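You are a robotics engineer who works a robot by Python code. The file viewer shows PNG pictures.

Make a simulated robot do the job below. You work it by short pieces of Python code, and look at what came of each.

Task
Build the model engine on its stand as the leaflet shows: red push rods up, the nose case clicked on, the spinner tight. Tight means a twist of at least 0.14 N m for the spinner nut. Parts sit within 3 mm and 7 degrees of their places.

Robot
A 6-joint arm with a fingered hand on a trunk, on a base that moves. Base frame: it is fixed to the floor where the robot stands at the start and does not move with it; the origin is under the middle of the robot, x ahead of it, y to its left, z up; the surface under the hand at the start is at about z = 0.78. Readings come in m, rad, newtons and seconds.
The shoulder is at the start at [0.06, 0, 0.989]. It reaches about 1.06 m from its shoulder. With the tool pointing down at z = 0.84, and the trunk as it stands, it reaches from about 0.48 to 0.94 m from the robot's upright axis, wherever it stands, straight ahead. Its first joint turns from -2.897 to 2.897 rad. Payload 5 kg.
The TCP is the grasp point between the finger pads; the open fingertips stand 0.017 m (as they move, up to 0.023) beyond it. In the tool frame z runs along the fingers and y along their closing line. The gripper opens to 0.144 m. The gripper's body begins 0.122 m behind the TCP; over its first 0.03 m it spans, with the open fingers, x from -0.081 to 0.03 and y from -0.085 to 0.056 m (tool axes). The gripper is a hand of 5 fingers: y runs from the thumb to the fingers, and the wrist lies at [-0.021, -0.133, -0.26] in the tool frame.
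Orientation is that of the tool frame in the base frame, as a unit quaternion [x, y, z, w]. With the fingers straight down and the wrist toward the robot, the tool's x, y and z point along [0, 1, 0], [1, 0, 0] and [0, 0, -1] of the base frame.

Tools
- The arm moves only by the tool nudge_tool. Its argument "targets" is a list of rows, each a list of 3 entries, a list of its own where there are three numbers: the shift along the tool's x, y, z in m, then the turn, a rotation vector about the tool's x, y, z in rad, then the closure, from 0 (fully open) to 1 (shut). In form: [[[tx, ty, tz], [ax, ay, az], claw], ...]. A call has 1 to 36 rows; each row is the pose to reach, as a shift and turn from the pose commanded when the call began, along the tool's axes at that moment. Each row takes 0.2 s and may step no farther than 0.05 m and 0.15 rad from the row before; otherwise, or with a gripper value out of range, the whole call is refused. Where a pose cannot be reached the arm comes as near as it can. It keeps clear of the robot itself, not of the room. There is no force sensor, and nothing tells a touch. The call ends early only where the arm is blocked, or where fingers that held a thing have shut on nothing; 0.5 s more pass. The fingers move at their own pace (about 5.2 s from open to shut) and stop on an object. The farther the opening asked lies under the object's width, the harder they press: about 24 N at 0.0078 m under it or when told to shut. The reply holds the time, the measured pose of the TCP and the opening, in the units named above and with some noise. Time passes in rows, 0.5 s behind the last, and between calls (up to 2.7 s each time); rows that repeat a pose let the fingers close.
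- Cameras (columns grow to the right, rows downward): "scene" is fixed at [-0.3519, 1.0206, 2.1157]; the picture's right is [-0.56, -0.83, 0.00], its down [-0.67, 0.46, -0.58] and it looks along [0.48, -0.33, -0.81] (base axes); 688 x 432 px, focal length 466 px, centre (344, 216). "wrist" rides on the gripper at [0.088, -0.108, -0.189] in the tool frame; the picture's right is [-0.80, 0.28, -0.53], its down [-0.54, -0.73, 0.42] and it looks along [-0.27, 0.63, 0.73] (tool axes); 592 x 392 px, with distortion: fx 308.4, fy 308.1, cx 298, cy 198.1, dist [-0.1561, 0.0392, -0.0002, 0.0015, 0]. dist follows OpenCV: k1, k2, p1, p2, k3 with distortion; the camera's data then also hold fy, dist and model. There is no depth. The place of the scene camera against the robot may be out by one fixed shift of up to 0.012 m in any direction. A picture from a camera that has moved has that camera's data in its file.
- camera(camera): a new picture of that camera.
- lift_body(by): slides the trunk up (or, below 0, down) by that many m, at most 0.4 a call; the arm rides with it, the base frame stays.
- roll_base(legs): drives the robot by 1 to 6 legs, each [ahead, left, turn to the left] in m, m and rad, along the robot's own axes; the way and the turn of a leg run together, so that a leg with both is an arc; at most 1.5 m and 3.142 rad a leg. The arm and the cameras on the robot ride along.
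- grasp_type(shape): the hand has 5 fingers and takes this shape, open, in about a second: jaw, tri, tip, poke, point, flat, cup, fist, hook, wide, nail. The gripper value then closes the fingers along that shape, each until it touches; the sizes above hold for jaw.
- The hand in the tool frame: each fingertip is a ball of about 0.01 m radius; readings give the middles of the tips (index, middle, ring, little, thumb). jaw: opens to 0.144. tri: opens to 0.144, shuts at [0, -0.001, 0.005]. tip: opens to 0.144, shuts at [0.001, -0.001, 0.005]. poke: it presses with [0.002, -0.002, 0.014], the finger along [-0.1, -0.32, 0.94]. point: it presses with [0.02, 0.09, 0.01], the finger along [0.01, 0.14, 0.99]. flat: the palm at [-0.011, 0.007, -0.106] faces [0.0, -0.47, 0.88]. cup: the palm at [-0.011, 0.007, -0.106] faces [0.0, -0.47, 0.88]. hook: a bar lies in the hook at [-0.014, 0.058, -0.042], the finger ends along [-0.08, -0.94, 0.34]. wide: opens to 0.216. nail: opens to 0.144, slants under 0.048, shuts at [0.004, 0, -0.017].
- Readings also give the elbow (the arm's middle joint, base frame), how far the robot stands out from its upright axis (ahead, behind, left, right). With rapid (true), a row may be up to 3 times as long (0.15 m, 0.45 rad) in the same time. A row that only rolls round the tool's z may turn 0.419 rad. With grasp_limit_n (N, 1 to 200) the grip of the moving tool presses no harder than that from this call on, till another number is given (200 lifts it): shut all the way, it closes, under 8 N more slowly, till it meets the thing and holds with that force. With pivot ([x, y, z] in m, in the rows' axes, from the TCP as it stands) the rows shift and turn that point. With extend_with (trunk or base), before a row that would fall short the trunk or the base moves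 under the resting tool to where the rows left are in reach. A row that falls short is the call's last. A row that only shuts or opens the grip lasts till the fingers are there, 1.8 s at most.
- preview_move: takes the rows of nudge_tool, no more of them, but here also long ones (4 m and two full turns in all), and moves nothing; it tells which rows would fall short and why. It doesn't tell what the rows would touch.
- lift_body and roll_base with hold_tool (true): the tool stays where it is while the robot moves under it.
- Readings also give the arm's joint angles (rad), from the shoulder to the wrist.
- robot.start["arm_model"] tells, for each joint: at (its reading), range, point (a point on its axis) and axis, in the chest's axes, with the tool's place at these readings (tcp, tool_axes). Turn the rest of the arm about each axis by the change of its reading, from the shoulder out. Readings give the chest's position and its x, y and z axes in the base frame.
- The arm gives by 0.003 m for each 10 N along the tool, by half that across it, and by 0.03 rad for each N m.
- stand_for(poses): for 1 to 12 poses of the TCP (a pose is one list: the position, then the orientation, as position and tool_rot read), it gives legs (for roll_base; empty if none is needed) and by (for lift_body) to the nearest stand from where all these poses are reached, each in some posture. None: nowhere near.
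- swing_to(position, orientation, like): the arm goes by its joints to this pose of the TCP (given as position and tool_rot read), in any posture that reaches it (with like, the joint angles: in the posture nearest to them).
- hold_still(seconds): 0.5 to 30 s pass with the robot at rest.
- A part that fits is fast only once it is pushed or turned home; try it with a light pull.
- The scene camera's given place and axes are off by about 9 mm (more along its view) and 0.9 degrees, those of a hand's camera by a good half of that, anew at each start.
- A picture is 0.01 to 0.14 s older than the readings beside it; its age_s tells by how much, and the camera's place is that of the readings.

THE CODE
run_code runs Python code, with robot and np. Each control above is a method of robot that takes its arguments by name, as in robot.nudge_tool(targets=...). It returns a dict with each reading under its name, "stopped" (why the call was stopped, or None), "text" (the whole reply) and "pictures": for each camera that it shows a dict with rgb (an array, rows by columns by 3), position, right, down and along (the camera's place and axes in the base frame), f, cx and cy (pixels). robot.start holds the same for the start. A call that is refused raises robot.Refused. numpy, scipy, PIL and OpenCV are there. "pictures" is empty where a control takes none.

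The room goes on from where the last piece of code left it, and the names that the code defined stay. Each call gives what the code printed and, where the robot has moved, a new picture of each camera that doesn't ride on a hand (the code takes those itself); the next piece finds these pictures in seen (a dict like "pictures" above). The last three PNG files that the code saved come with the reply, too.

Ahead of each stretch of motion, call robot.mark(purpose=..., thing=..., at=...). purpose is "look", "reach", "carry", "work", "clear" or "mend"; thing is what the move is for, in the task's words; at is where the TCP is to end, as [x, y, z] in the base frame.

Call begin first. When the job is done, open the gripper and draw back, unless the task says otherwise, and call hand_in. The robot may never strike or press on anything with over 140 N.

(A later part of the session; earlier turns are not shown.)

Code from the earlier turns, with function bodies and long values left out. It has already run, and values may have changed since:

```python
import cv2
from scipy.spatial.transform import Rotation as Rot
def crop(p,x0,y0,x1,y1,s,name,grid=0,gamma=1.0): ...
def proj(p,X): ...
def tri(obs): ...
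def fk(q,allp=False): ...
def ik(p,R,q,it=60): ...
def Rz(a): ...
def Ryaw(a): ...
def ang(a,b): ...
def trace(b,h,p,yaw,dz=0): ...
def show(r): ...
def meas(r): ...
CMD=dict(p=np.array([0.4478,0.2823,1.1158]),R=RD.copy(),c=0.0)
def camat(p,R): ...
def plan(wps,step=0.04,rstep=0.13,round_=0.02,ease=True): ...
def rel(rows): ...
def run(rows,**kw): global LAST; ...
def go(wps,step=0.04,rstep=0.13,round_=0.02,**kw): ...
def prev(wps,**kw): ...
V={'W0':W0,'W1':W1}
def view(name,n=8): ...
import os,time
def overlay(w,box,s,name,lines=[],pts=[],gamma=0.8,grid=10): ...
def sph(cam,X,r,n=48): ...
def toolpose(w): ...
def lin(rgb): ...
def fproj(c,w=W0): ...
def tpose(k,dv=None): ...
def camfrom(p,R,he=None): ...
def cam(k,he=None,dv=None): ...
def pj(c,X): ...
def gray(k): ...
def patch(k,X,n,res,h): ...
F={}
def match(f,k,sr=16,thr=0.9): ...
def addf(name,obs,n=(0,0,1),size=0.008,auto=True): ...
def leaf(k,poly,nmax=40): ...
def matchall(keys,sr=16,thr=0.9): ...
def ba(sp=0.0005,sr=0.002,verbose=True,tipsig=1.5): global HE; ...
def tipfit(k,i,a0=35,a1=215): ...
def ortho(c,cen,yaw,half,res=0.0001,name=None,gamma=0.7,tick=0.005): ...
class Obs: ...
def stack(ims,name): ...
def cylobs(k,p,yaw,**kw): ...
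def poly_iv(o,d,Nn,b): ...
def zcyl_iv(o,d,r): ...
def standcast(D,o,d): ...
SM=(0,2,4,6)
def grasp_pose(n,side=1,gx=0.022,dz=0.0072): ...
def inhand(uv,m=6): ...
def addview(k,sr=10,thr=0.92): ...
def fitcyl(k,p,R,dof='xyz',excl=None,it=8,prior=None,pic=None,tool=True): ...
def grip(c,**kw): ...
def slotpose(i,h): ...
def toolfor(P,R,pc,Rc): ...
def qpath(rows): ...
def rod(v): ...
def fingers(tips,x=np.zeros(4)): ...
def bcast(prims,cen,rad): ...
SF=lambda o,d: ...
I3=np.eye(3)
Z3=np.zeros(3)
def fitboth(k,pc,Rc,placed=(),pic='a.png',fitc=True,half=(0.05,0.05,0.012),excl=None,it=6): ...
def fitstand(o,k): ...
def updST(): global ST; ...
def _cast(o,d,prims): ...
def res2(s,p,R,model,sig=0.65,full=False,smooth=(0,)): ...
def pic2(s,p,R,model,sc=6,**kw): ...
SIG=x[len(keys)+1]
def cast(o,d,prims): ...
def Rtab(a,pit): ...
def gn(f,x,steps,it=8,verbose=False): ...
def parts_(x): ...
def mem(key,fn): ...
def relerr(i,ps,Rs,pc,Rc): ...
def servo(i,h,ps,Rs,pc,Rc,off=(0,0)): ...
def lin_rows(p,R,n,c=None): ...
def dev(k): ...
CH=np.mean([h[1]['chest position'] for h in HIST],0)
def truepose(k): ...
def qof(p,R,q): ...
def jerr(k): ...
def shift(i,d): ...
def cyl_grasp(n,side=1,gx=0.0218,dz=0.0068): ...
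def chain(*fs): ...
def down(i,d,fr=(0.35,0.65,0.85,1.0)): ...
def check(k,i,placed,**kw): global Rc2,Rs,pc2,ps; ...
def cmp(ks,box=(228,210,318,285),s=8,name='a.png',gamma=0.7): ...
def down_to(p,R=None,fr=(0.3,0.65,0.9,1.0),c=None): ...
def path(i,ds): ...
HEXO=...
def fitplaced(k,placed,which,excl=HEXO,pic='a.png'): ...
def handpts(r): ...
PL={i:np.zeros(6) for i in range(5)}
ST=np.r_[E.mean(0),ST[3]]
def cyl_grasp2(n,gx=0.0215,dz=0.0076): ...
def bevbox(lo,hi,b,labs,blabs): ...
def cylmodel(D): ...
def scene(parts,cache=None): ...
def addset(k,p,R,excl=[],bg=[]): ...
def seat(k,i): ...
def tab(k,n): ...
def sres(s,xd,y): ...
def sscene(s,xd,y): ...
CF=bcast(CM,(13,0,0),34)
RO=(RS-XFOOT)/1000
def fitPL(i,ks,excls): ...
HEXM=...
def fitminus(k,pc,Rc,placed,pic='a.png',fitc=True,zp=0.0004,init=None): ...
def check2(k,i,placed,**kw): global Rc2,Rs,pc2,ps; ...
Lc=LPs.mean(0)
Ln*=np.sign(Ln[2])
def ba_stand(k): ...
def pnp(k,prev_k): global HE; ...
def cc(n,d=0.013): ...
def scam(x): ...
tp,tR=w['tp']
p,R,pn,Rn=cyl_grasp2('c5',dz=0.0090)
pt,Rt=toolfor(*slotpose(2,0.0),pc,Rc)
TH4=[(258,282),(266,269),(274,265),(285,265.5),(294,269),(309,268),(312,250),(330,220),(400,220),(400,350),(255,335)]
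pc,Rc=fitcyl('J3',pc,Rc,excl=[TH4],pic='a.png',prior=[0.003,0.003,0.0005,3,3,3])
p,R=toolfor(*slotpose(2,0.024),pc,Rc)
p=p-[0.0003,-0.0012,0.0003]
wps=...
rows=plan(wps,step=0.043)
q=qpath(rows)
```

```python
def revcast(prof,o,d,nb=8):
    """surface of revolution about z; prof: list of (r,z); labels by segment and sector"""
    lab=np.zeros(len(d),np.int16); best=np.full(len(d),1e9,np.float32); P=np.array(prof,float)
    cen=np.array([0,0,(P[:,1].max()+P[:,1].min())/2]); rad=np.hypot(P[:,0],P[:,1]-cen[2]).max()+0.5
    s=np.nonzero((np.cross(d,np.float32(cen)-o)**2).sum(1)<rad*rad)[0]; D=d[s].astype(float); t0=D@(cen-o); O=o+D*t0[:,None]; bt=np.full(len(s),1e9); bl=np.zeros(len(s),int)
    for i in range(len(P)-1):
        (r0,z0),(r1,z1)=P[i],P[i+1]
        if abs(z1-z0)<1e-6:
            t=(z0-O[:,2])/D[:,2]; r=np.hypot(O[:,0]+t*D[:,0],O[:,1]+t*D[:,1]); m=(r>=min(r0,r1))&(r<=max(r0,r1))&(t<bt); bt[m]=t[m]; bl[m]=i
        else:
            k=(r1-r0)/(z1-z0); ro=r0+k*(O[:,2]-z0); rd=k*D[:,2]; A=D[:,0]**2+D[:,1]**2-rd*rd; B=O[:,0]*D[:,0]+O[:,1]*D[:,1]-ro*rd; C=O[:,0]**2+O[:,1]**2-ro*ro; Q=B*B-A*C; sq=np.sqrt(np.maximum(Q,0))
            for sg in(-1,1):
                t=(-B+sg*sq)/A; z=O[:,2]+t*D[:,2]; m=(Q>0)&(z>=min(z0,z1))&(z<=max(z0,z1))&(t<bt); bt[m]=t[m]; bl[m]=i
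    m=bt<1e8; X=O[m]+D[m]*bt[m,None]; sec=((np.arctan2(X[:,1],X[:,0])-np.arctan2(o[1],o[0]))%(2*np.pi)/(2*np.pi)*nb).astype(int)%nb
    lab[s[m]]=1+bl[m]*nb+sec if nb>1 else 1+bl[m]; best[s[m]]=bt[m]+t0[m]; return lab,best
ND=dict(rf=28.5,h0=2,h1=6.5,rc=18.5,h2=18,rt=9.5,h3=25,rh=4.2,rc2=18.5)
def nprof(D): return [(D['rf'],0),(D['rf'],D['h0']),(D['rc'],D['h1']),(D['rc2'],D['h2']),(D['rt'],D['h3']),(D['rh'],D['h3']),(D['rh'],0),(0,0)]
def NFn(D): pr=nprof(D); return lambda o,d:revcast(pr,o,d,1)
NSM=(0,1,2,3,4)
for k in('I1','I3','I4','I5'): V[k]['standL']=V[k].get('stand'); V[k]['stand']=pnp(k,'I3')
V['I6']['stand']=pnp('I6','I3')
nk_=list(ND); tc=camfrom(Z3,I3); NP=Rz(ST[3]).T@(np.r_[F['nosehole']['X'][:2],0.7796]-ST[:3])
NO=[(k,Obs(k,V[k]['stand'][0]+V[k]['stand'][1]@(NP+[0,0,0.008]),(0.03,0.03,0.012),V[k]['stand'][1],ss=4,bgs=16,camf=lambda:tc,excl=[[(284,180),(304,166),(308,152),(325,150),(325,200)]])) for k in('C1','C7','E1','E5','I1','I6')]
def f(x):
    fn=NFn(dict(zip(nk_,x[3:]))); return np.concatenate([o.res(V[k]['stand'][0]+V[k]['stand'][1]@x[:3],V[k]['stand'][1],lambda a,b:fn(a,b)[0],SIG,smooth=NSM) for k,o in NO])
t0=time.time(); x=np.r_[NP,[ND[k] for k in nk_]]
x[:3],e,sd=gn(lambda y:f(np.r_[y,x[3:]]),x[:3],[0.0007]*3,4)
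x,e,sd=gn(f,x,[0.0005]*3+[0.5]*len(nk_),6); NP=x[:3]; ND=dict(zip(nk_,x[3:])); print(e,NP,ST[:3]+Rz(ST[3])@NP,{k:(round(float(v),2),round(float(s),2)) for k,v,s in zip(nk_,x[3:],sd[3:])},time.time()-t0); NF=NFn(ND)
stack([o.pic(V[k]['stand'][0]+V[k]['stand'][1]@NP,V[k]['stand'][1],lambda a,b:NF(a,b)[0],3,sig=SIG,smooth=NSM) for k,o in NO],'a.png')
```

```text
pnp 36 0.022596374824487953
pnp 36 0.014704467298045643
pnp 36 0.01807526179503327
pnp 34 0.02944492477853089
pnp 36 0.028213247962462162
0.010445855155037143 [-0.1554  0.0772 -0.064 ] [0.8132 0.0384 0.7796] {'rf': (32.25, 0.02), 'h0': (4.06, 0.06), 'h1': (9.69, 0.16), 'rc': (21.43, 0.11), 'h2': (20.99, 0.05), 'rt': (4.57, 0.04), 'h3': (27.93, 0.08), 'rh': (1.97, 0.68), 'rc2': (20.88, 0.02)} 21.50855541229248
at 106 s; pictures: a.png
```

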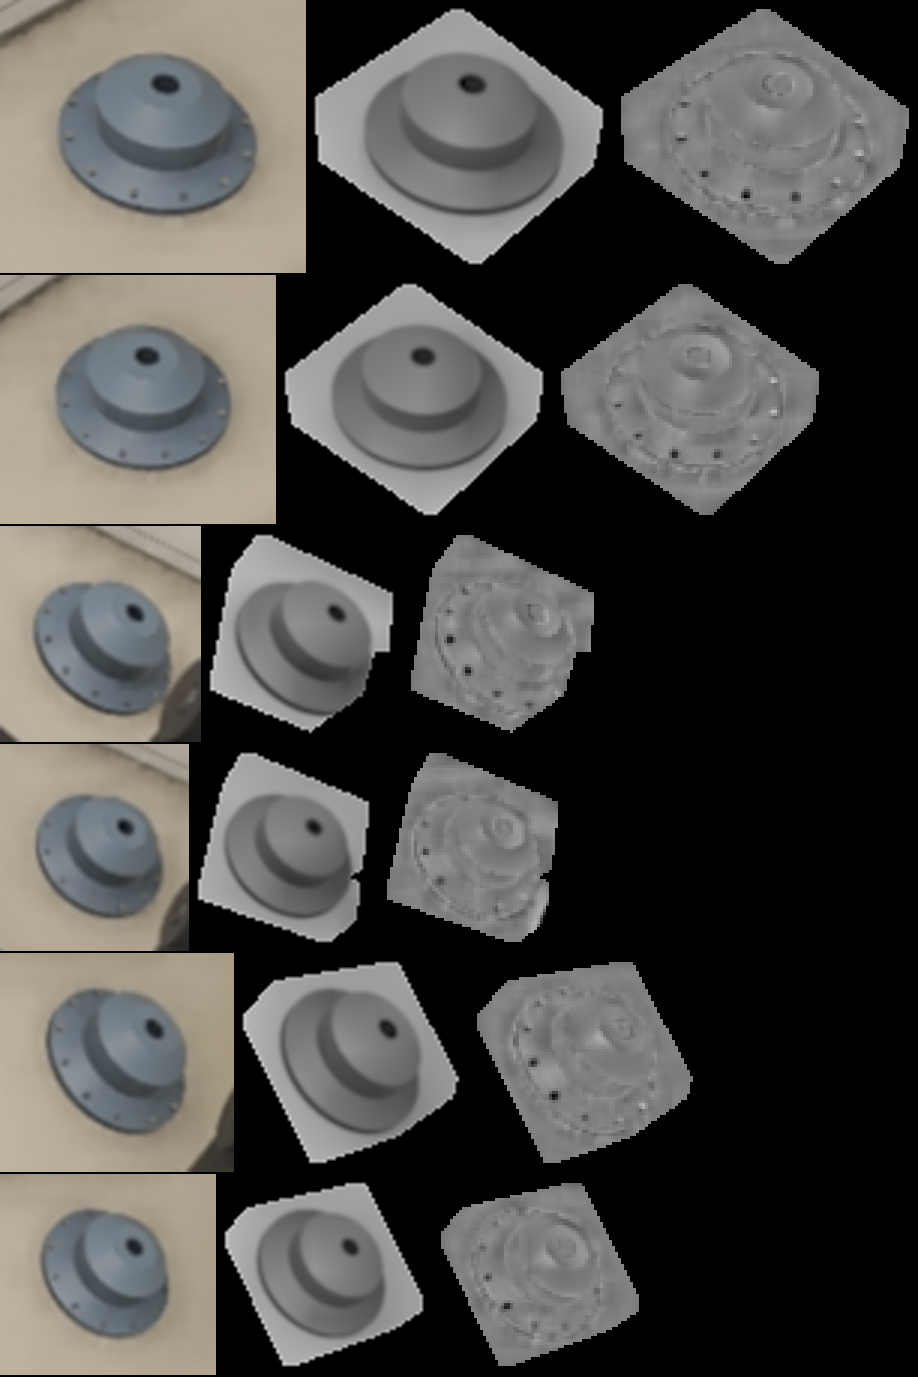

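```python
ND.update(rt=11,rh=4.6); x=np.r_[NP,[ND[k] for k in nk_]]
x,e,sd=gn(f,x,[0.0005]*3+[0.5]*len(nk_),4); NP=x[:3]; ND=dict(zip(nk_,x[3:])); print(e,NP,{k:(round(float(v),2),round(float(s),2)) for k,v,s in zip(nk_,x[3:],sd[3:])}); NF=NFn(ND)
HEXM0=HEXM
HEXI=[(252,292),(266,280),(303,280),(312,250),(300,250),(295,235),(270,232),(270,210),(300,160),(480,160),(480,270),(365,328),(338,350),(312,346),(298,335),(258,325)]
fitPL(3,['I6'],[[HEXI]]); fitPL(4,['I6','I1','I3','G7'],[[HEXI],[HEXM],[HEXM],[HEXO]])
HEXM=[(251,264),(255,222),(270,220),(277,195),(300,160),(480,160),(480,270),(365,325),(335,337),(312,333),(298,321),(282,311),(267,308),(258,284)]
def fitminus(k,pc,Rc,placed,pic='a.png',fitc=True,zp=0.0003):
    tc=camfrom(Z3,I3); w=V[k]; p_,R_=toolpose(w); w['tp']=((p_+np.array(w['r']['position']))/2,R_); tp,tR=w['tp']
    ps=tR.T@(ST[:3]-tp); Rs=tR.T@Rz(ST[3]); tips=w['r']['fingertips']
    th=np.linspace(0,2*np.pi,60); m=np.zeros((392,592),np.uint8)
    cv2.fillPoly(m,[np.round(pj(tc,ps+np.c_[0.076*np.cos(th),0.076*np.sin(th),0*th-0.0215]@Rs.T)).astype(np.int32)],1)
    for i in placed:
        B=np.array([[a,b,c] for a in(0.03,0.08) for b in(-.013,.013) for c in(-0.02,0.006)]); cv2.fillConvexPoly(m,cv2.convexHull(np.round(pj(tc,ps+B@(Rs@Rz(72*i)).T)).astype(np.int32)),1)
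    cnt=cv2.findContours(m,cv2.RETR_EXTERNAL,cv2.CHAIN_APPROX_NONE)[0][0][:,0]
    outside=np.r_[[(0,0),(591,0),(591,391),(0,391),(0,0)],cnt,cnt[:1]]
    o1=Obs(k,ps+Rs@[0,0,-0.01],(0.08,0.08,0.012),Rs,ss=3,excl=[HEXM,outside],bgs=20,camf=lambda:tc)
    o3=Obs(k,ps+Rs@(NP+[0,0,0.012]),(0.034,0.034,0.012),Rs,ss=3,bgs=16,camf=lambda:tc)
    o2=cylobs(k,pc,Rc,excl=[TH4,[(283,234),(291,243),(314,261),(320,225)],[(255,220),(260,238),(268,233),(272,220)]],camf=lambda:tc,bgs=14,pad=1,ss=5); c1={};c2={}
    def mk(x,held):
        P=ps+x[:3];R=rod(x[3:6])@Rs; parts=[(0,P,R,SF)]
        if held: return parts+[(0,pc+x[6:9],rod(x[9:12])@Rc,CF),(0,Z3,I3,bcast(fingers(tips),(0,25,-5),45))]
        return parts+[(0,P+R@Rz(72*i)@(np.array([RO,0,-0.008])+PL[i][:3]),R@Rz(72*i)@rod(PL[i][3:]),CF) for i in placed]
    x=np.zeros(12); sd2=np.zeros(6);e2=0
    def f1(y):
        R=rod(y[3:])@Rs
        return np.r_[o1.res(Z3,I3,scene(mk(np.r_[y,x[6:]],0),c1),SIG,smooth=SM),o3.res(ps+y[:3]+R@NP,R,lambda a,b:NF(a,b)[0],SIG,smooth=NSM),y[3:]*0.08/0.03,y[2]*0.08/0.0005]
    x[:6],e1,sd1=gn(f1,x[:6],[0.0004]*3+[0.2]*3,7)
    if fitc: x[6:],e2,sd2=gn(lambda y:np.r_[o2.res(Z3,I3,scene(mk(np.r_[x[:6],y],1),c2),SIG,smooth=SM),(y[2]+0.022*((rod(y[3:])@Rc)[2,0]-Rc[2,0]))*0.08/zp],x[6:],[0.0004]*3+[1.2]*3,4)
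    pa=mk(x,1)
    if pic: stack([o1.pic(Z3,I3,scene(mk(x,0)),3,sig=SIG,smooth=SM),o3.pic(pa[0][1]+pa[0][2]@NP,pa[0][2],lambda a,b:NF(a,b)[0],3,sig=SIG,smooth=NSM),o2.pic(Z3,I3,scene(pa),5,sig=SIG,smooth=SM)],pic)
    print('stand shift',x[:3]*1000,x[3:6],'e',round(e1,4),'sd',sd1[:3]*1000); print('cyl shift',x[6:9]*1000,x[9:],'e',round(e2,4))
    w['stand']=(pa[0][1],pa[0][2]); return pa[0][1],pa[0][2],pa[1][1],pa[1][2]
ps,Rs,pc2,Rc2=fitminus('K1',pc,Rc,[3,4]); relerr(2,ps,Rs,pc2,Rc2); relerr(2,ps,Rs,pc,Rc); jerr('K1')
```

```text
0.009857267786337123 [-0.1554  0.0772 -0.064 ] {'rf': (32.24, 0.02), 'h0': (4.09, 0.06), 'h1': (9.61, 0.14), 'rc': (21.39, 0.1), 'h2': (20.91, 0.05), 'rt': (10.74, 0.1), 'h3': (27.95, 0.06), 'rh': (4.58, 0.03), 'rc2': (20.84, 0.02)}
slot 3 [-0.3   0.1   0.46] [-0.47 -0.31  0.22] 0.0099
slot 4 [0.06 0.29 0.53] [0.42 0.1  3.14] 0.0103
stand shift [ 1.2751 -0.97   -0.6431] [ 0.012  -0.1115  0.0321] e 0.0107 sd [0.0213 0.0147 0.0345]
cyl shift [-0.179   0.2507  0.2493] [-1.637   0.7219 -0.0701] e 0.0108
foot bottom vs slot mouth (radial, lateral, up) mm [ 0.67 -2.26  8.49] roll,pitch,yaw [-1.69 -0.69  0.47]
foot bottom vs slot mouth (radial, lateral, up) mm [ 0.78 -1.75  8.86] roll,pitch,yaw [-0.06  0.02  0.27]
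K1 true-cmd [ 0.63 -2.93  1.02] [-0.05  0.03  0.27] read-true [ 1.21  0.77 -0.03] fk-true [-0.94  0.75  0.7 ] [ 0.08 -0.05 -0.11]
    q true-cmd [ 3.4  2.6 -6.6 -1.5 -1.4 -8.2] read-cmd [ 3.3 -1.9 -1.   0.4 -1.7 -5.8] qc [  226.7   860.9   949.  -1185.4  1790.7  1157.8]
at 106 s; pictures: a.png
```

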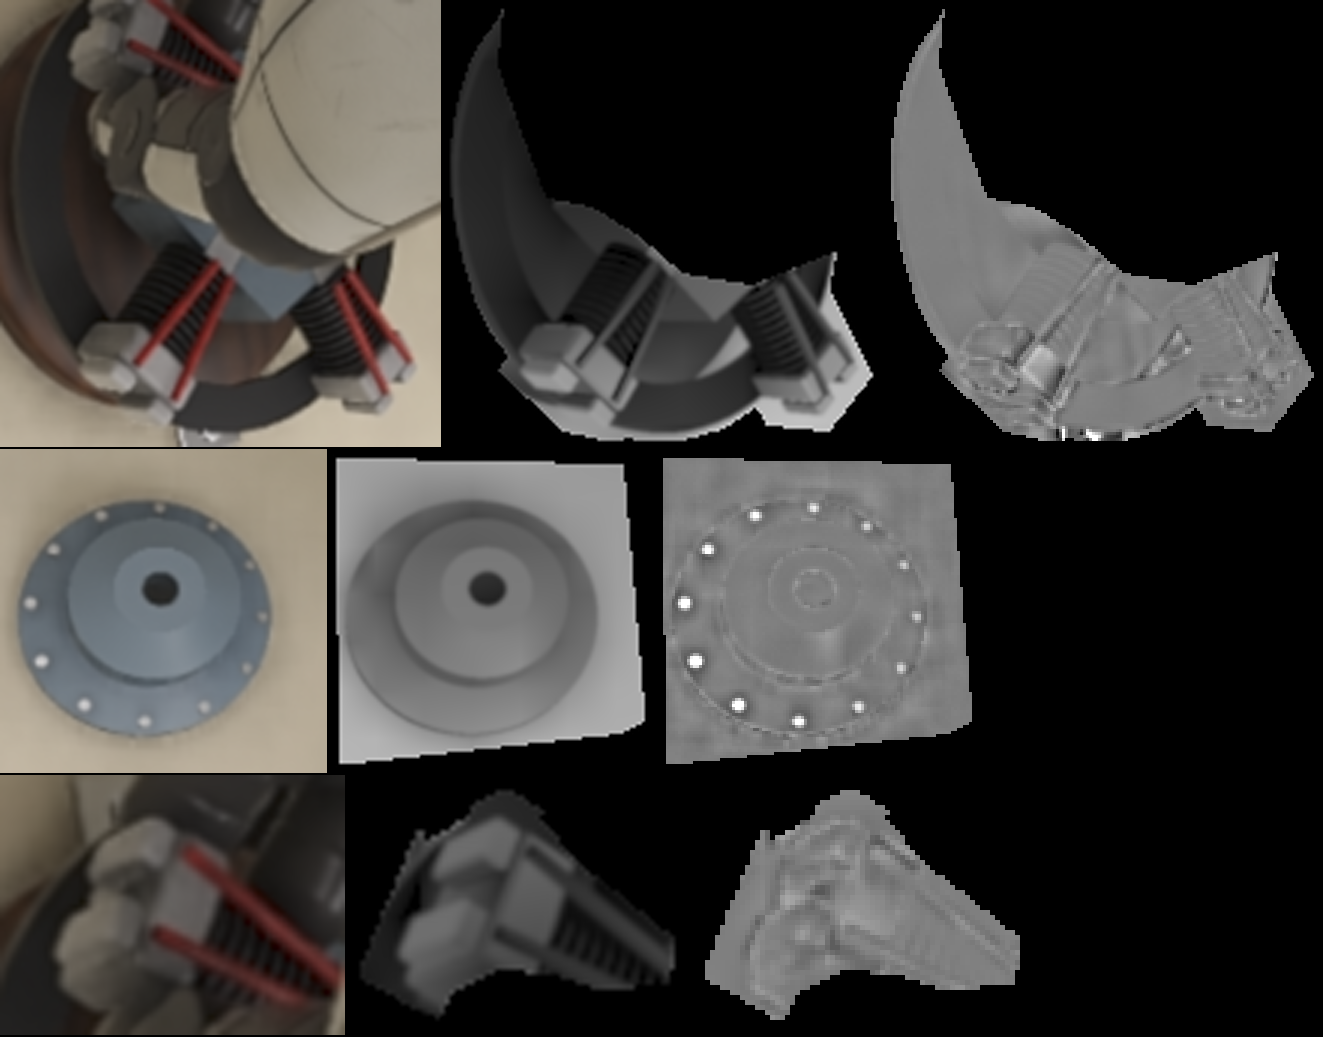

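```python
pc=0.35*pc+0.65*pc2; Rc=Rot.from_matrix([Rc,Rc2,Rc2]).mean().as_matrix()
for rep in range(2):
    fitPL(3,['K1'],[[HEXM]]); ps,Rs,_,_=fitminus('K1',pc,Rc,[3,4],fitc=False); relerr(2,ps,Rs,pc,Rc)
fitPL(3,['K1','I6'],[[HEXM],[HEXI]]); ps,Rs,_,_=fitminus('K1',pc,Rc,[3,4],fitc=False); relerr(2,ps,Rs,pc,Rc); jerr('K1')
```

```text
slot 3 [-0.4  -0.05  0.68] [0.88 0.36 0.27] 0.0113
stand shift [ 1.2122 -1.0062 -0.7077] [ 0.0003 -0.0749  0.0198] e 0.0104 sd [0.02   0.014  0.0331]
cyl shift [0. 0. 0.] [0. 0. 0.] e 0
foot bottom vs slot mouth (radial, lateral, up) mm [ 0.77 -2.13  8.53] roll,pitch,yaw [-1.14 -0.42  0.39]
slot 3 [-0.37 -0.06  0.44] [ 0.46 -0.03  0.02] 0.0114
stand shift [ 1.2007 -1.0225 -0.7361] [ 0.0008 -0.0503  0.0089] e 0.0103 sd [0.0197 0.0137 0.033 ]
cyl shift [0. 0. 0.] [0. 0. 0.] e 0
foot bottom vs slot mouth (radial, lateral, up) mm [ 0.79 -2.15  8.49] roll,pitch,yaw [-1.14 -0.39  0.38]
slot 3 [-0.55  0.05  0.04] [ 0.21 -0.06  0.08] 0.0108
stand shift [ 1.195  -1.0244 -0.754 ] [-0.0026 -0.0486  0.0065] e 0.0103 sd [0.0197 0.0136 0.033 ]
cyl shift [0. 0. 0.] [0. 0. 0.] e 0
foot bottom vs slot mouth (radial, lateral, up) mm [ 0.79 -2.15  8.47] roll,pitch,yaw [-1.14 -0.39  0.38]
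K1 true-cmd [ 0.69 -3.03  0.84] [-0.02  0.09  0.25] read-true [1.14 0.88 0.16] fk-true [-1.01  0.86  0.88] [ 0.05 -0.1  -0.08]
    q true-cmd [  3.6   4.4  -9.4  -2.2   1.  -10.4] read-cmd [ 3.3 -1.9 -1.   0.4 -1.7 -5.8] qc [  226.7   860.9   949.  -1185.4  1790.7  1157.8]
at 106 s; pictures: a.png
```

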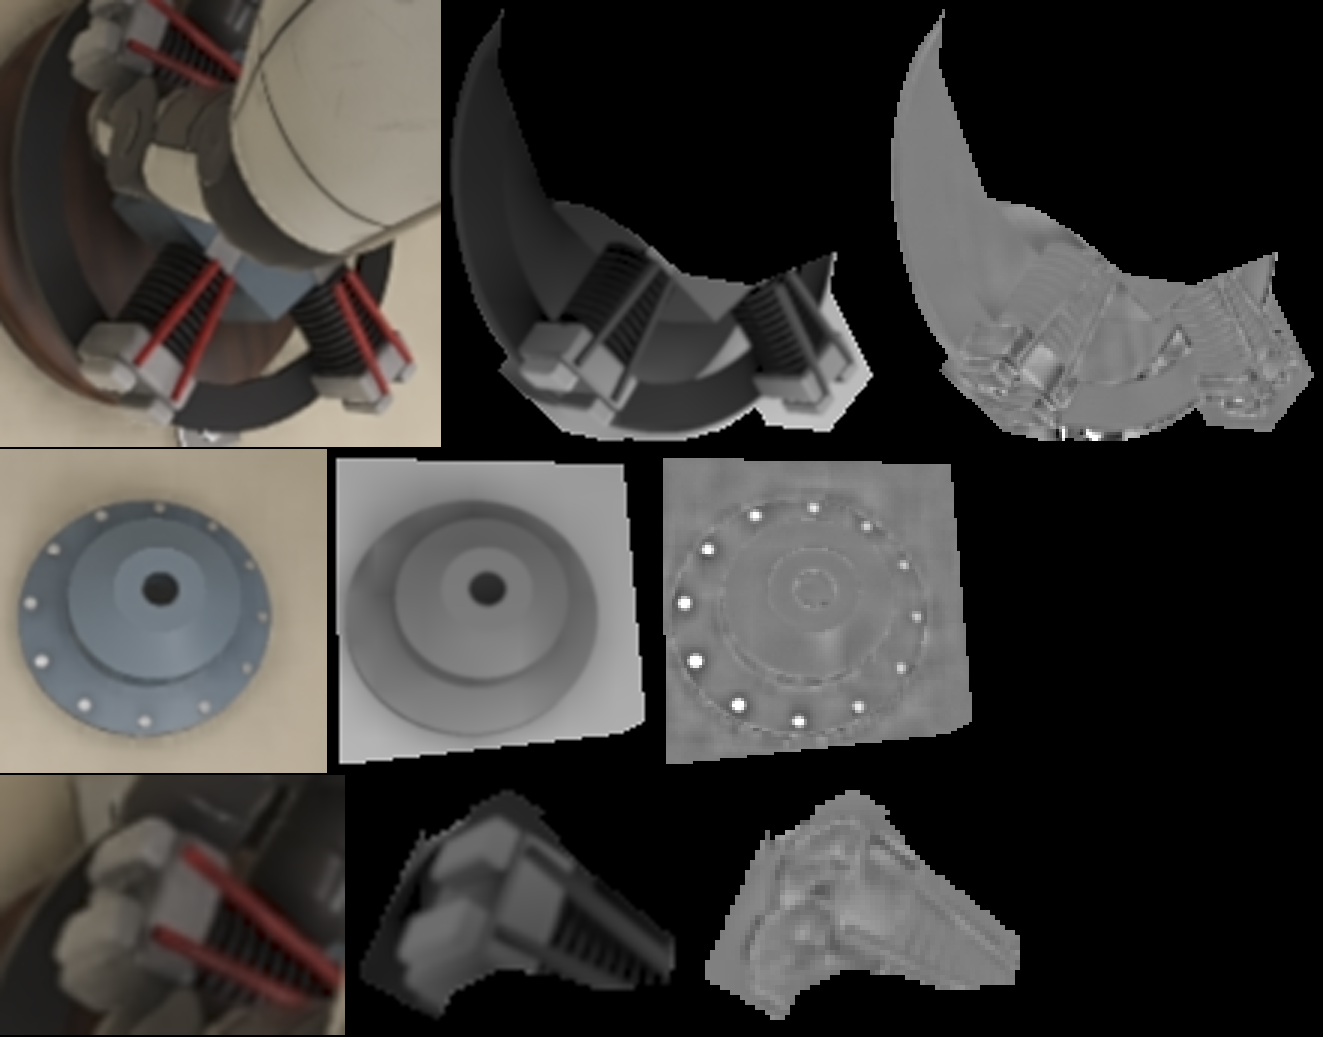

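```python
p,R=servo(2,0.0021,ps,Rs,pc,Rc,off=(-0.0001,-0.0008))
run(down_to(p,R,(0.35,0.75,1))); check2('K2',2,[3,4]); cmp(['J3','K1','K2'],box=(245,220,325,285),name='b.png')
```

```text
t 106.5 stopped None pos [0.6961, 0.0417, 0.8624] rot [0.988, -0.149, -0.044, -0.023] w 0.0168 q [0.236, 0.871, 0.0, 0.937, -1.169, 1.796, 1.145]
  rows 3 meas-cmd mm [ 0.9 -0.7  1.7] deg [-0.09  0.2   0.05]
stand shift [ 1.363  -1.4944 -1.182 ] [-0.0046 -0.0099  0.102 ] e 0.0102 sd [0.0201 0.0145 0.0327]
cyl shift [-0.1979  0.1108  0.1951] [-0.0691  0.6179 -0.2715] e 0.0101
foot bottom vs slot mouth (radial, lateral, up) mm [-1.13  0.17  1.4 ] roll,pitch,yaw [-0.14 -0.43  0.09]
foot bottom vs slot mouth (radial, lateral, up) mm [-1.    0.33  1.71] roll,pitch,yaw [-0.08  0.2  -0.16]
K2 true-cmd [ 0.15 -1.79  0.33] [-0.05  0.3   0.08] read-true [0.7  1.14 1.4 ] fk-true [-0.67 -0.44  1.82] [-0.01 -0.2  -0.13]
    q true-cmd [  1.6   7.  -12.1  -6.3   9.3 -12.1] read-cmd [ 2.8  0.9 -6.4 -4.3  6.6 -8.3] qc [  233.2   870.1   943.4 -1164.7  1789.4  1153.3]
at 107 s; pictures: scene, a.png, b.png
```

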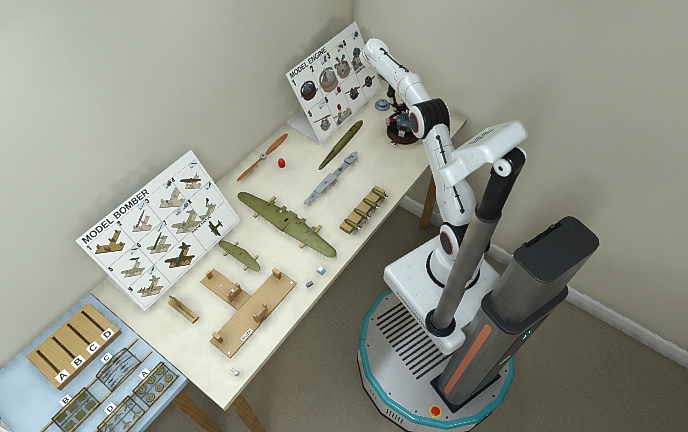

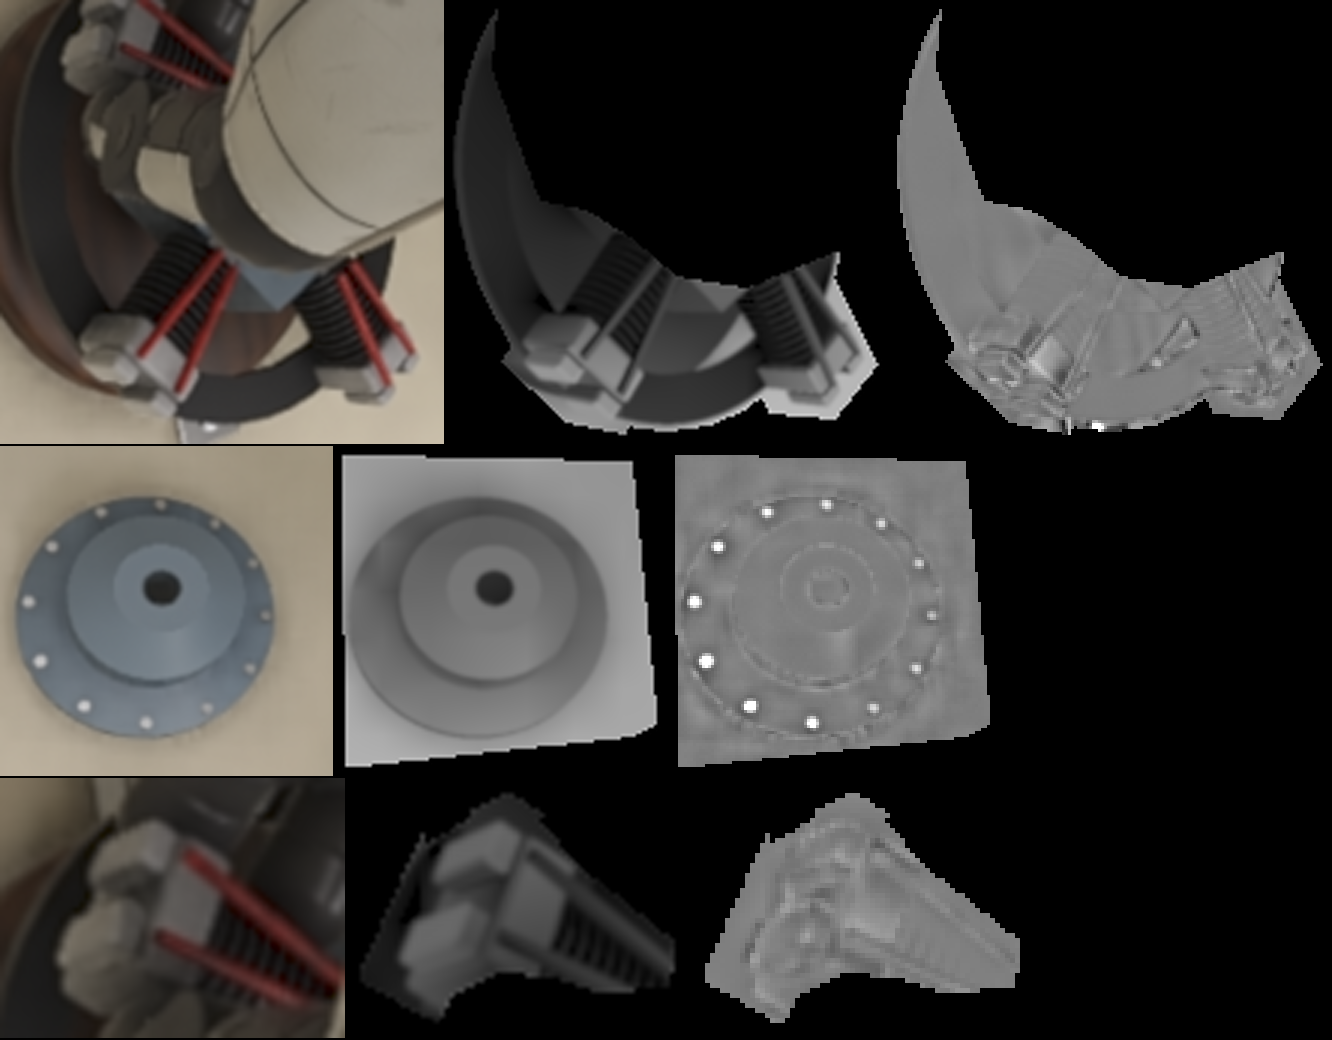

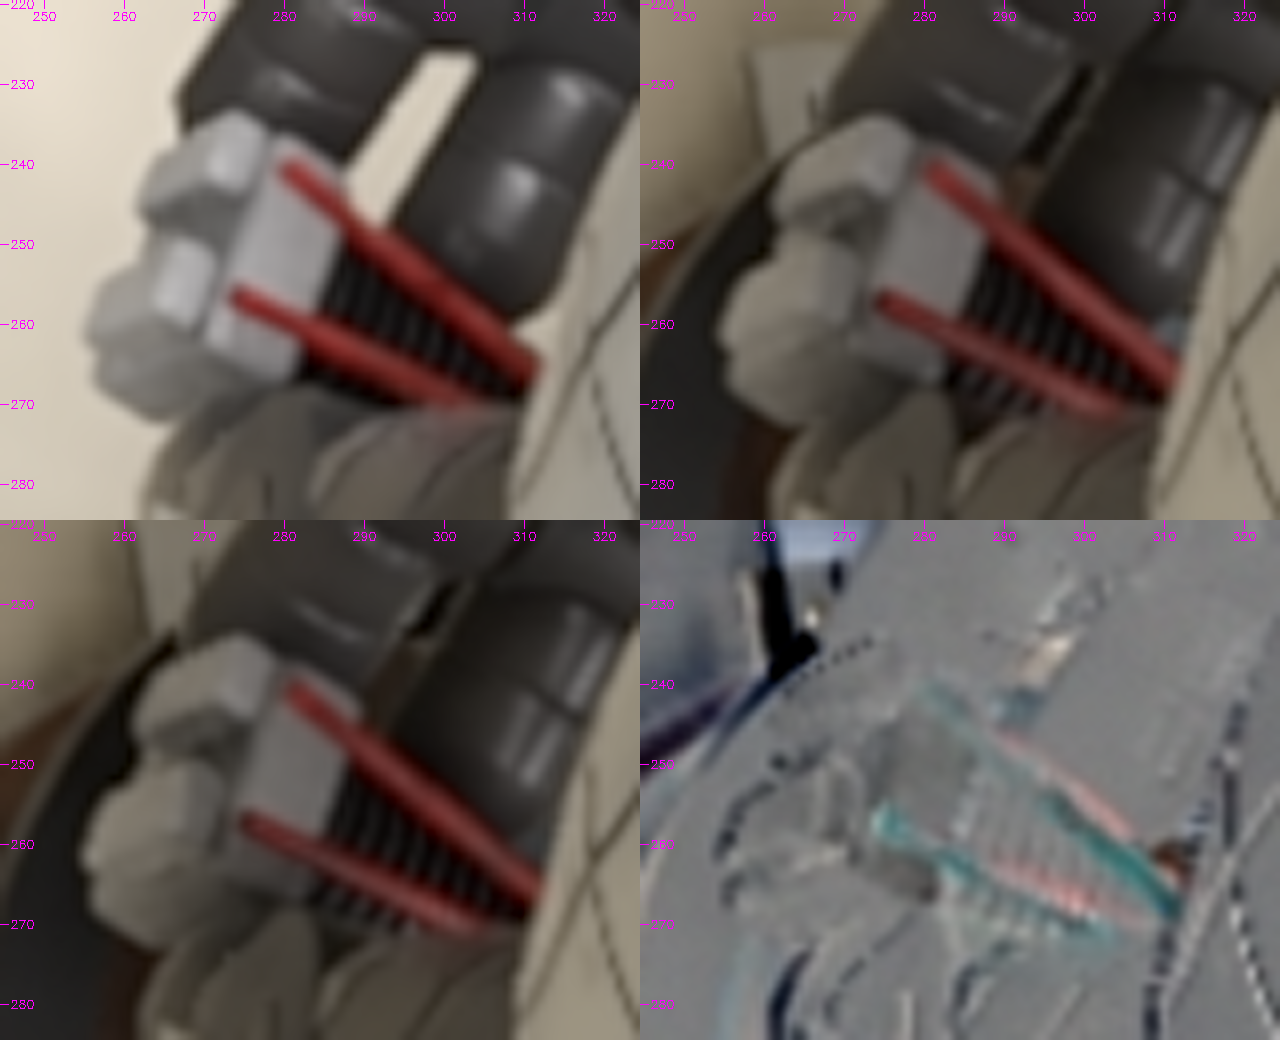

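```python
pc=(pc+pc2)/2; Rc=Rot.from_matrix([Rc,Rc2]).mean().as_matrix()
run(down(2,[0.75,-0.4,-3.2],(0.25,0.6,1))); check2('K3',2,[3,4]); cmp(['K1','K2','K3'],box=(245,220,325,285),name='b.png')
```

```text
t 107.4 stopped None pos [0.6968, 0.0408, 0.8584] rot [0.988, -0.149, -0.044, -0.023] w 0.0168 q [0.236, 0.873, 0.0, 0.942, -1.168, 1.787, 1.152]
  rows 3 meas-cmd mm [ 0.9 -1.   0.9] deg [-0.09  0.2   0.05]
stand shift [ 0.3798 -0.7403 -0.2745] [-0.0279 -0.003   0.1079] e 0.0102 sd [0.0192 0.0141 0.0317]
cyl shift [-0.0181 -0.0058 -0.0626] [ 0.0128 -0.0631 -0.0931] e 0.011
foot bottom vs slot mouth (radial, lateral, up) mm [-0.86 -0.07 -1.63] roll,pitch,yaw [-0.13 -0.09  0.09]
foot bottom vs slot mouth (radial, lateral, up) mm [-0.84 -0.06 -1.71] roll,pitch,yaw [-0.15 -0.15 -0.  ]
K3 true-cmd [-0.33 -1.53  0.28] [-0.1   0.28  0.11] read-true [1.27 0.57 0.65] fk-true [-0.71 -0.83  1.93] [-0.09 -0.16 -0.05]
    q true-cmd [ 1.1  4.  -6.7 -5.7  6.  -8.8] read-cmd [ 2.2 -2.1 -0.7 -5.4  2.7 -5.6] qc [  233.8   875.1   942.7 -1162.6  1784.3  1157.6]
at 107 s; pictures: scene, a.png, b.png
```

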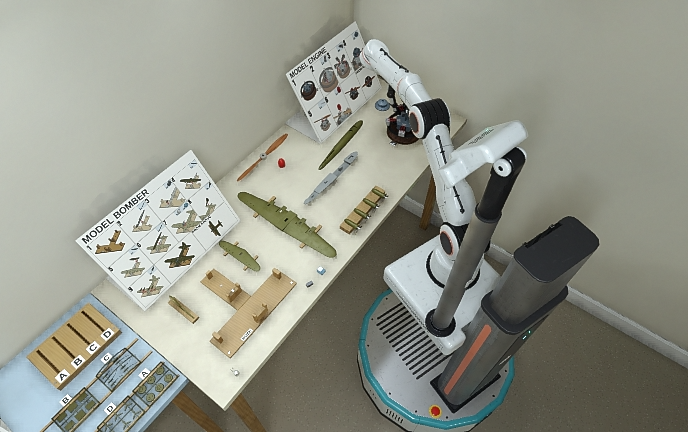

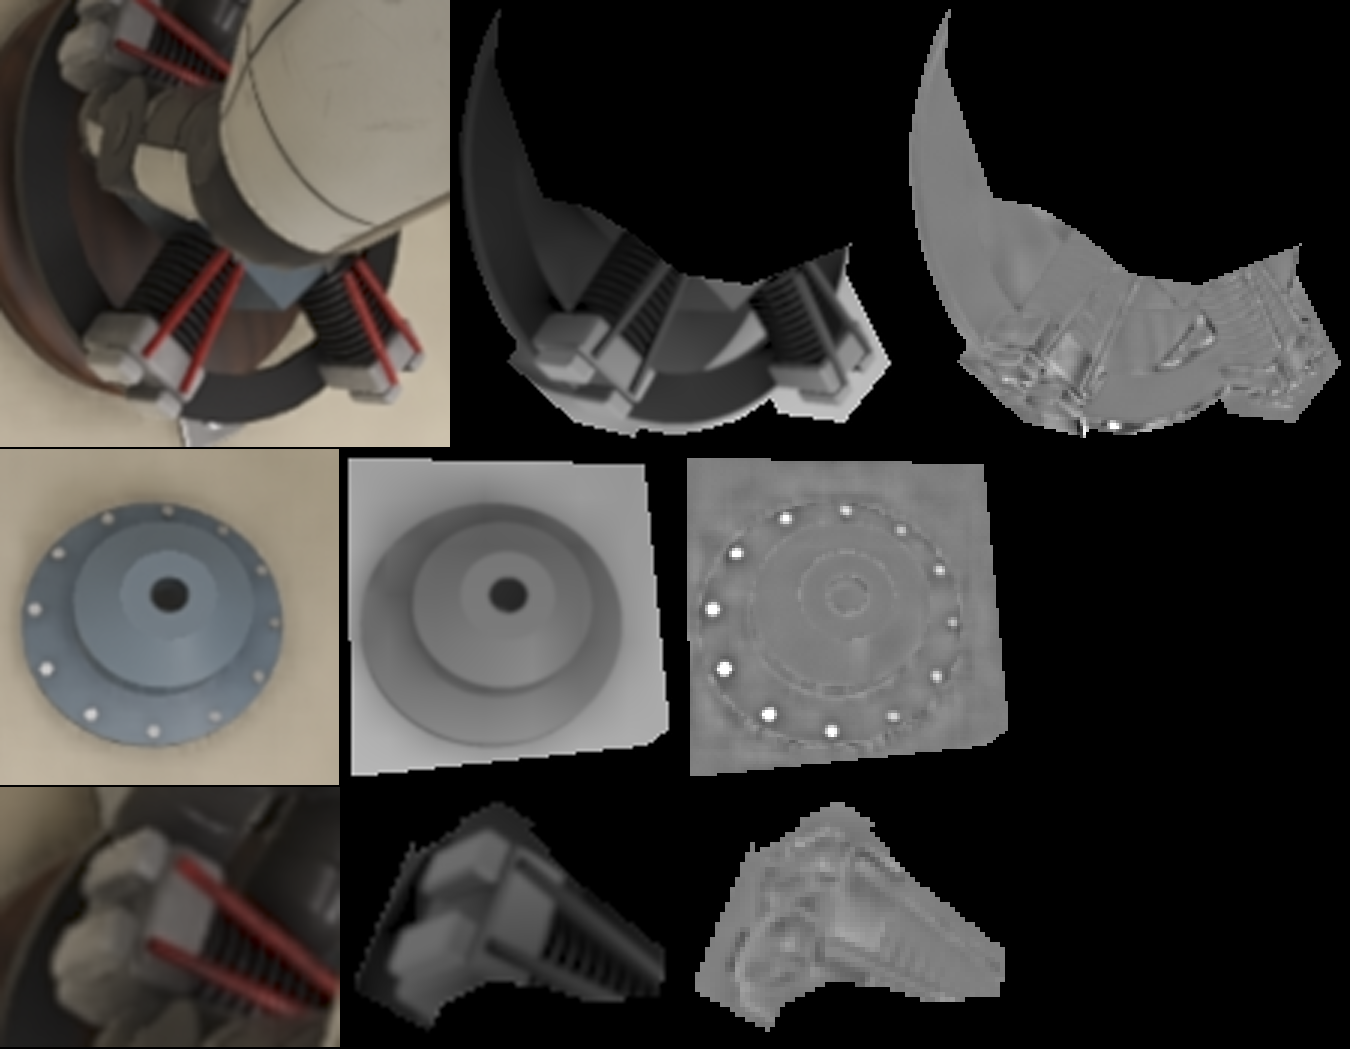

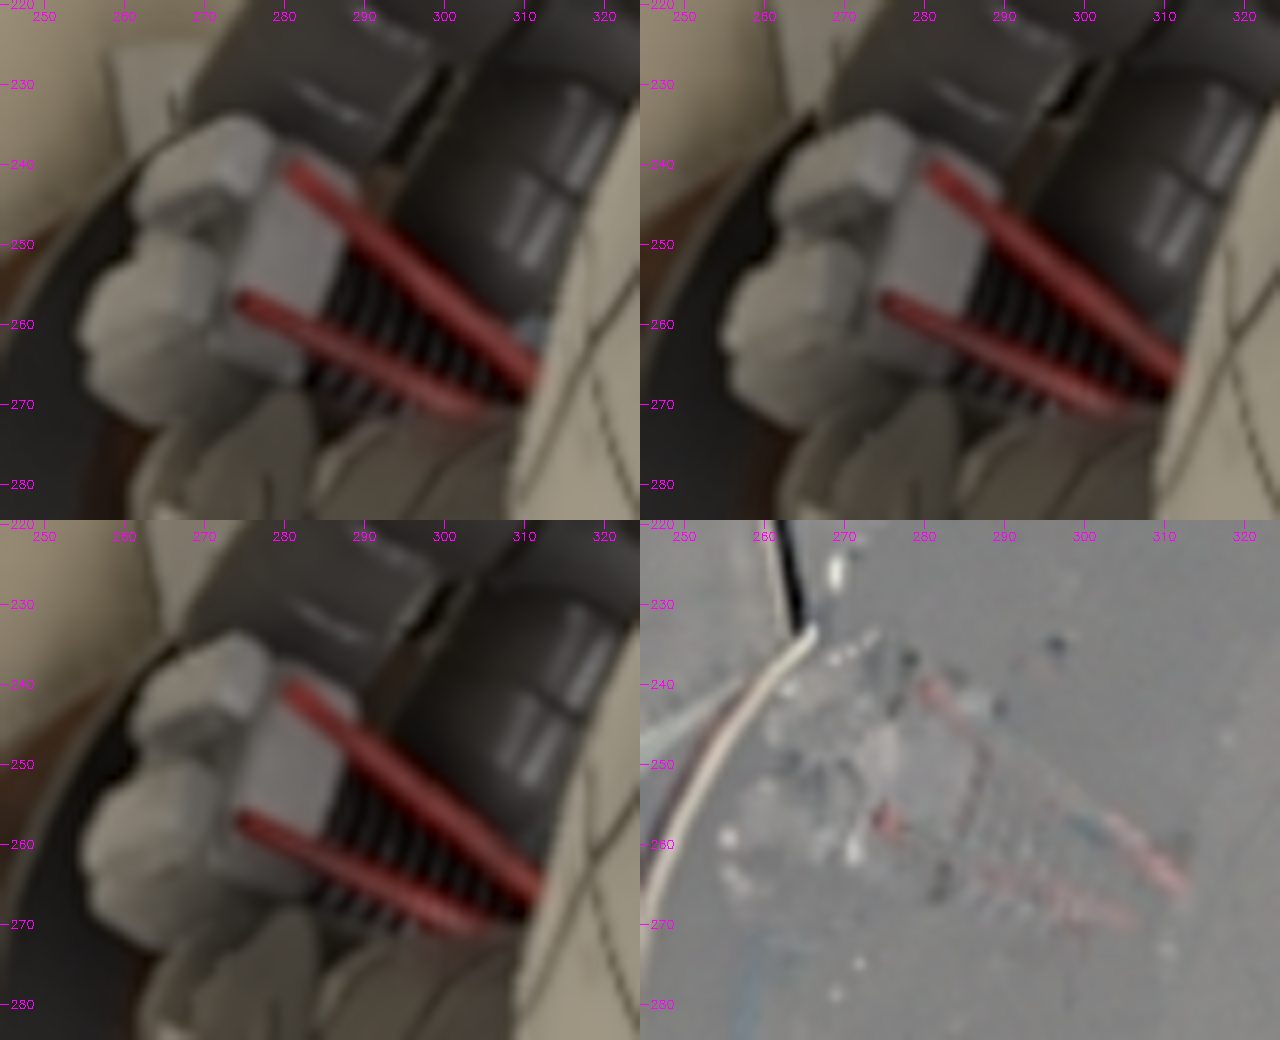

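```python
run(down(2,[0.45,0,-3.0],(0.45,1))); check2('K4',2,[3,4],pic=None); cmp(['K3','K2','K4'],box=(245,220,325,285),name='b.png')
```

```text
t 108.2 stopped None pos [0.6965, 0.0404, 0.8545] rot [0.988, -0.149, -0.045, -0.022] w 0.0168 q [0.236, 0.878, 0.0, 0.942, -1.164, 1.782, 1.157]
  rows 2 meas-cmd mm [ 0.2 -1.2  0. ] deg [-0.18  0.33  0.06]
stand shift [ 1.2645 -0.3898 -0.6987] [-0.0111  0.0019  0.0609] e 0.0105 sd [0.0195 0.0135 0.0314]
cyl shift [-0.1706  0.4386 -0.0733] [ 0.4165 -0.1473 -0.7988] e 0.0114
foot bottom vs slot mouth (radial, lateral, up) mm [-0.67 -0.49 -5.52] roll,pitch,yaw [ 0.28 -0.    0.76]
foot bottom vs slot mouth (radial, lateral, up) mm [-0.48  0.04 -5.62] roll,pitch,yaw [-0.22 -0.11  0.01]
K4 true-cmd [-0.37 -1.38 -0.64] [-0.15  0.33  0.12] read-true [0.58 0.15 0.67] fk-true [-0.51 -0.47  2.11] [ 0.07 -0.2  -0.09]
    q true-cmd [ 0.5  5.  -5.8 -6.4  5.2 -7. ] read-cmd [ 2.1 -0.9 -1.5 -3.5  2.9 -5.5] qc [  233.9   878.9   943.5 -1160.5  1779.1  1162.5]
at 108 s; pictures: scene, b.png
```

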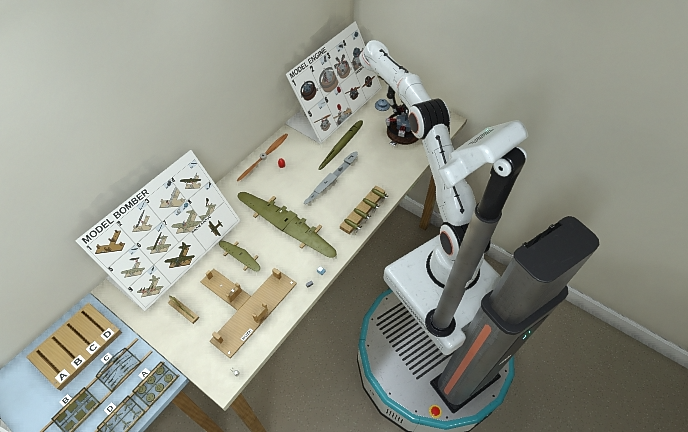

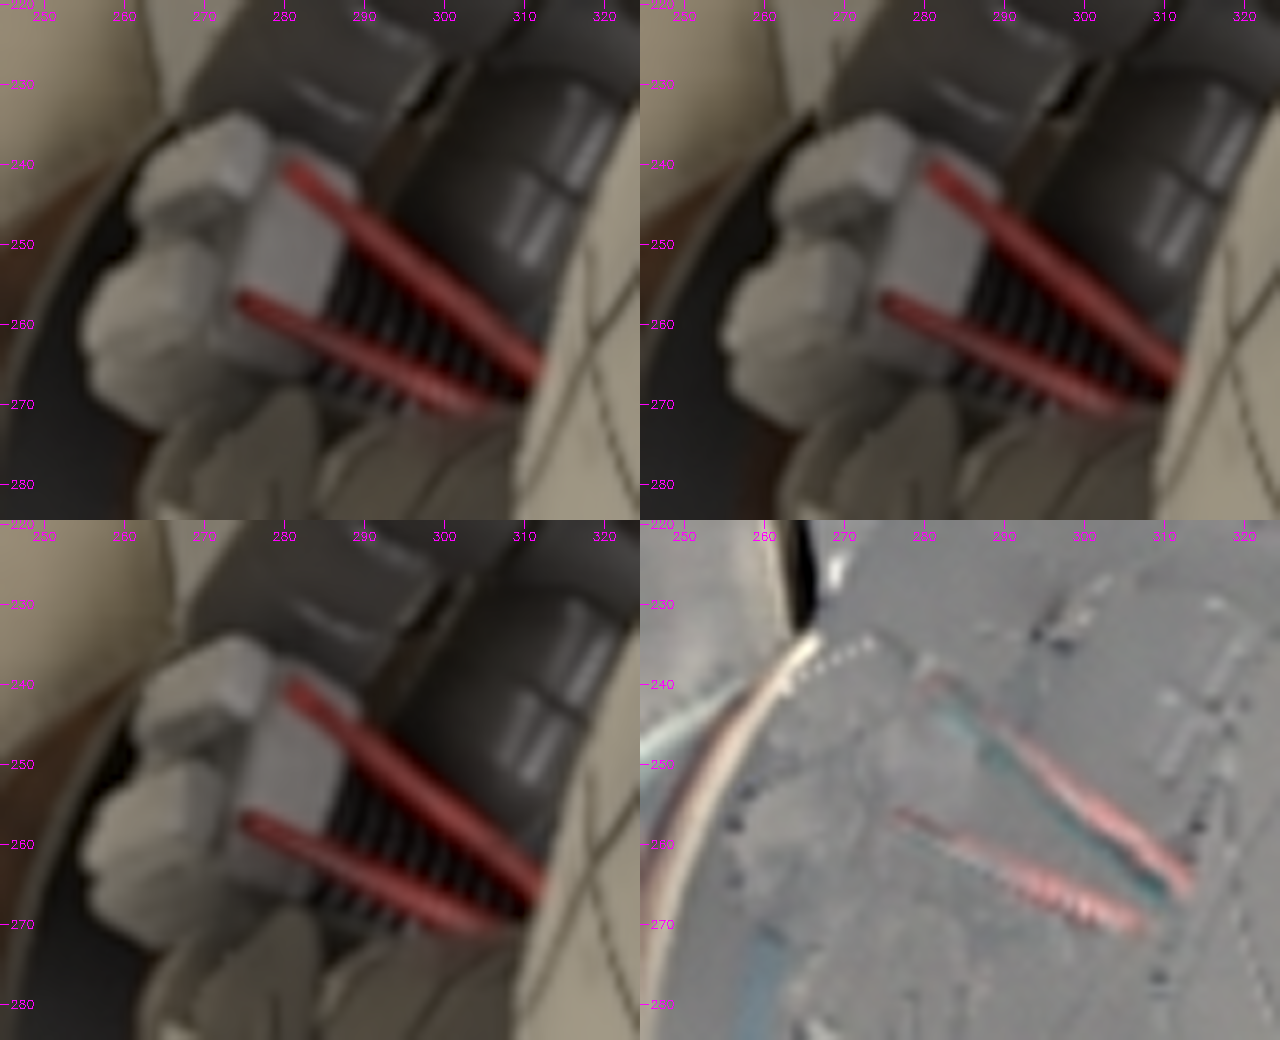

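```python
run(down(2,[-0.05,-0.45,-11.8],(0.2,0.45,0.7,0.88,1))); check2('K5',2,[3,4],pic=None); cmp(['K2','K4','K5'],box=(245,220,325,285),name='b.png')
```

```text
t 109.5 stopped None pos [0.6961, 0.0412, 0.844] rot [0.988, -0.149, -0.044, -0.023] w 0.017 q [0.237, 0.883, 0.0, 0.962, -1.154, 1.754, 1.183]
  rows 5 meas-cmd mm [-0.  -0.   1.3] deg [-0.09  0.2   0.05]
stand shift [ 0.9361 -0.4072 -0.5052] [ 0.0071 -0.0086 -0.0298] e 0.0103 sd [0.0184 0.0131 0.0282]
cyl shift [ 0.1495  0.2664 -0.2114] [-0.1914 -0.5209  0.0601] e 0.0099
foot bottom vs slot mouth (radial, lateral, up) mm [ -0.87  -0.69 -15.88] roll,pitch,yaw [-0.38  0.35  0.09]
foot bottom vs slot mouth (radial, lateral, up) mm [ -0.97  -0.4  -16.18] roll,pitch,yaw [-0.19 -0.17  0.12]
K5 true-cmd [-0.78 -1.19  0.63] [-0.14  0.27  0.23] read-true [0.77 1.17 0.7 ] fk-true [-0.94 -0.99  1.11] [ 0.01 -0.1  -0.18]
    q true-cmd [ 0.5  0.2 -0.7 -5.   2.2 -6.4] read-cmd [ 2.5 -3.7  3.1 -3.9  1.2 -4.3] qc [  234.5   886.7   958.9 -1150.1  1752.8  1187.3]
at 110 s; pictures: scene, b.png
```

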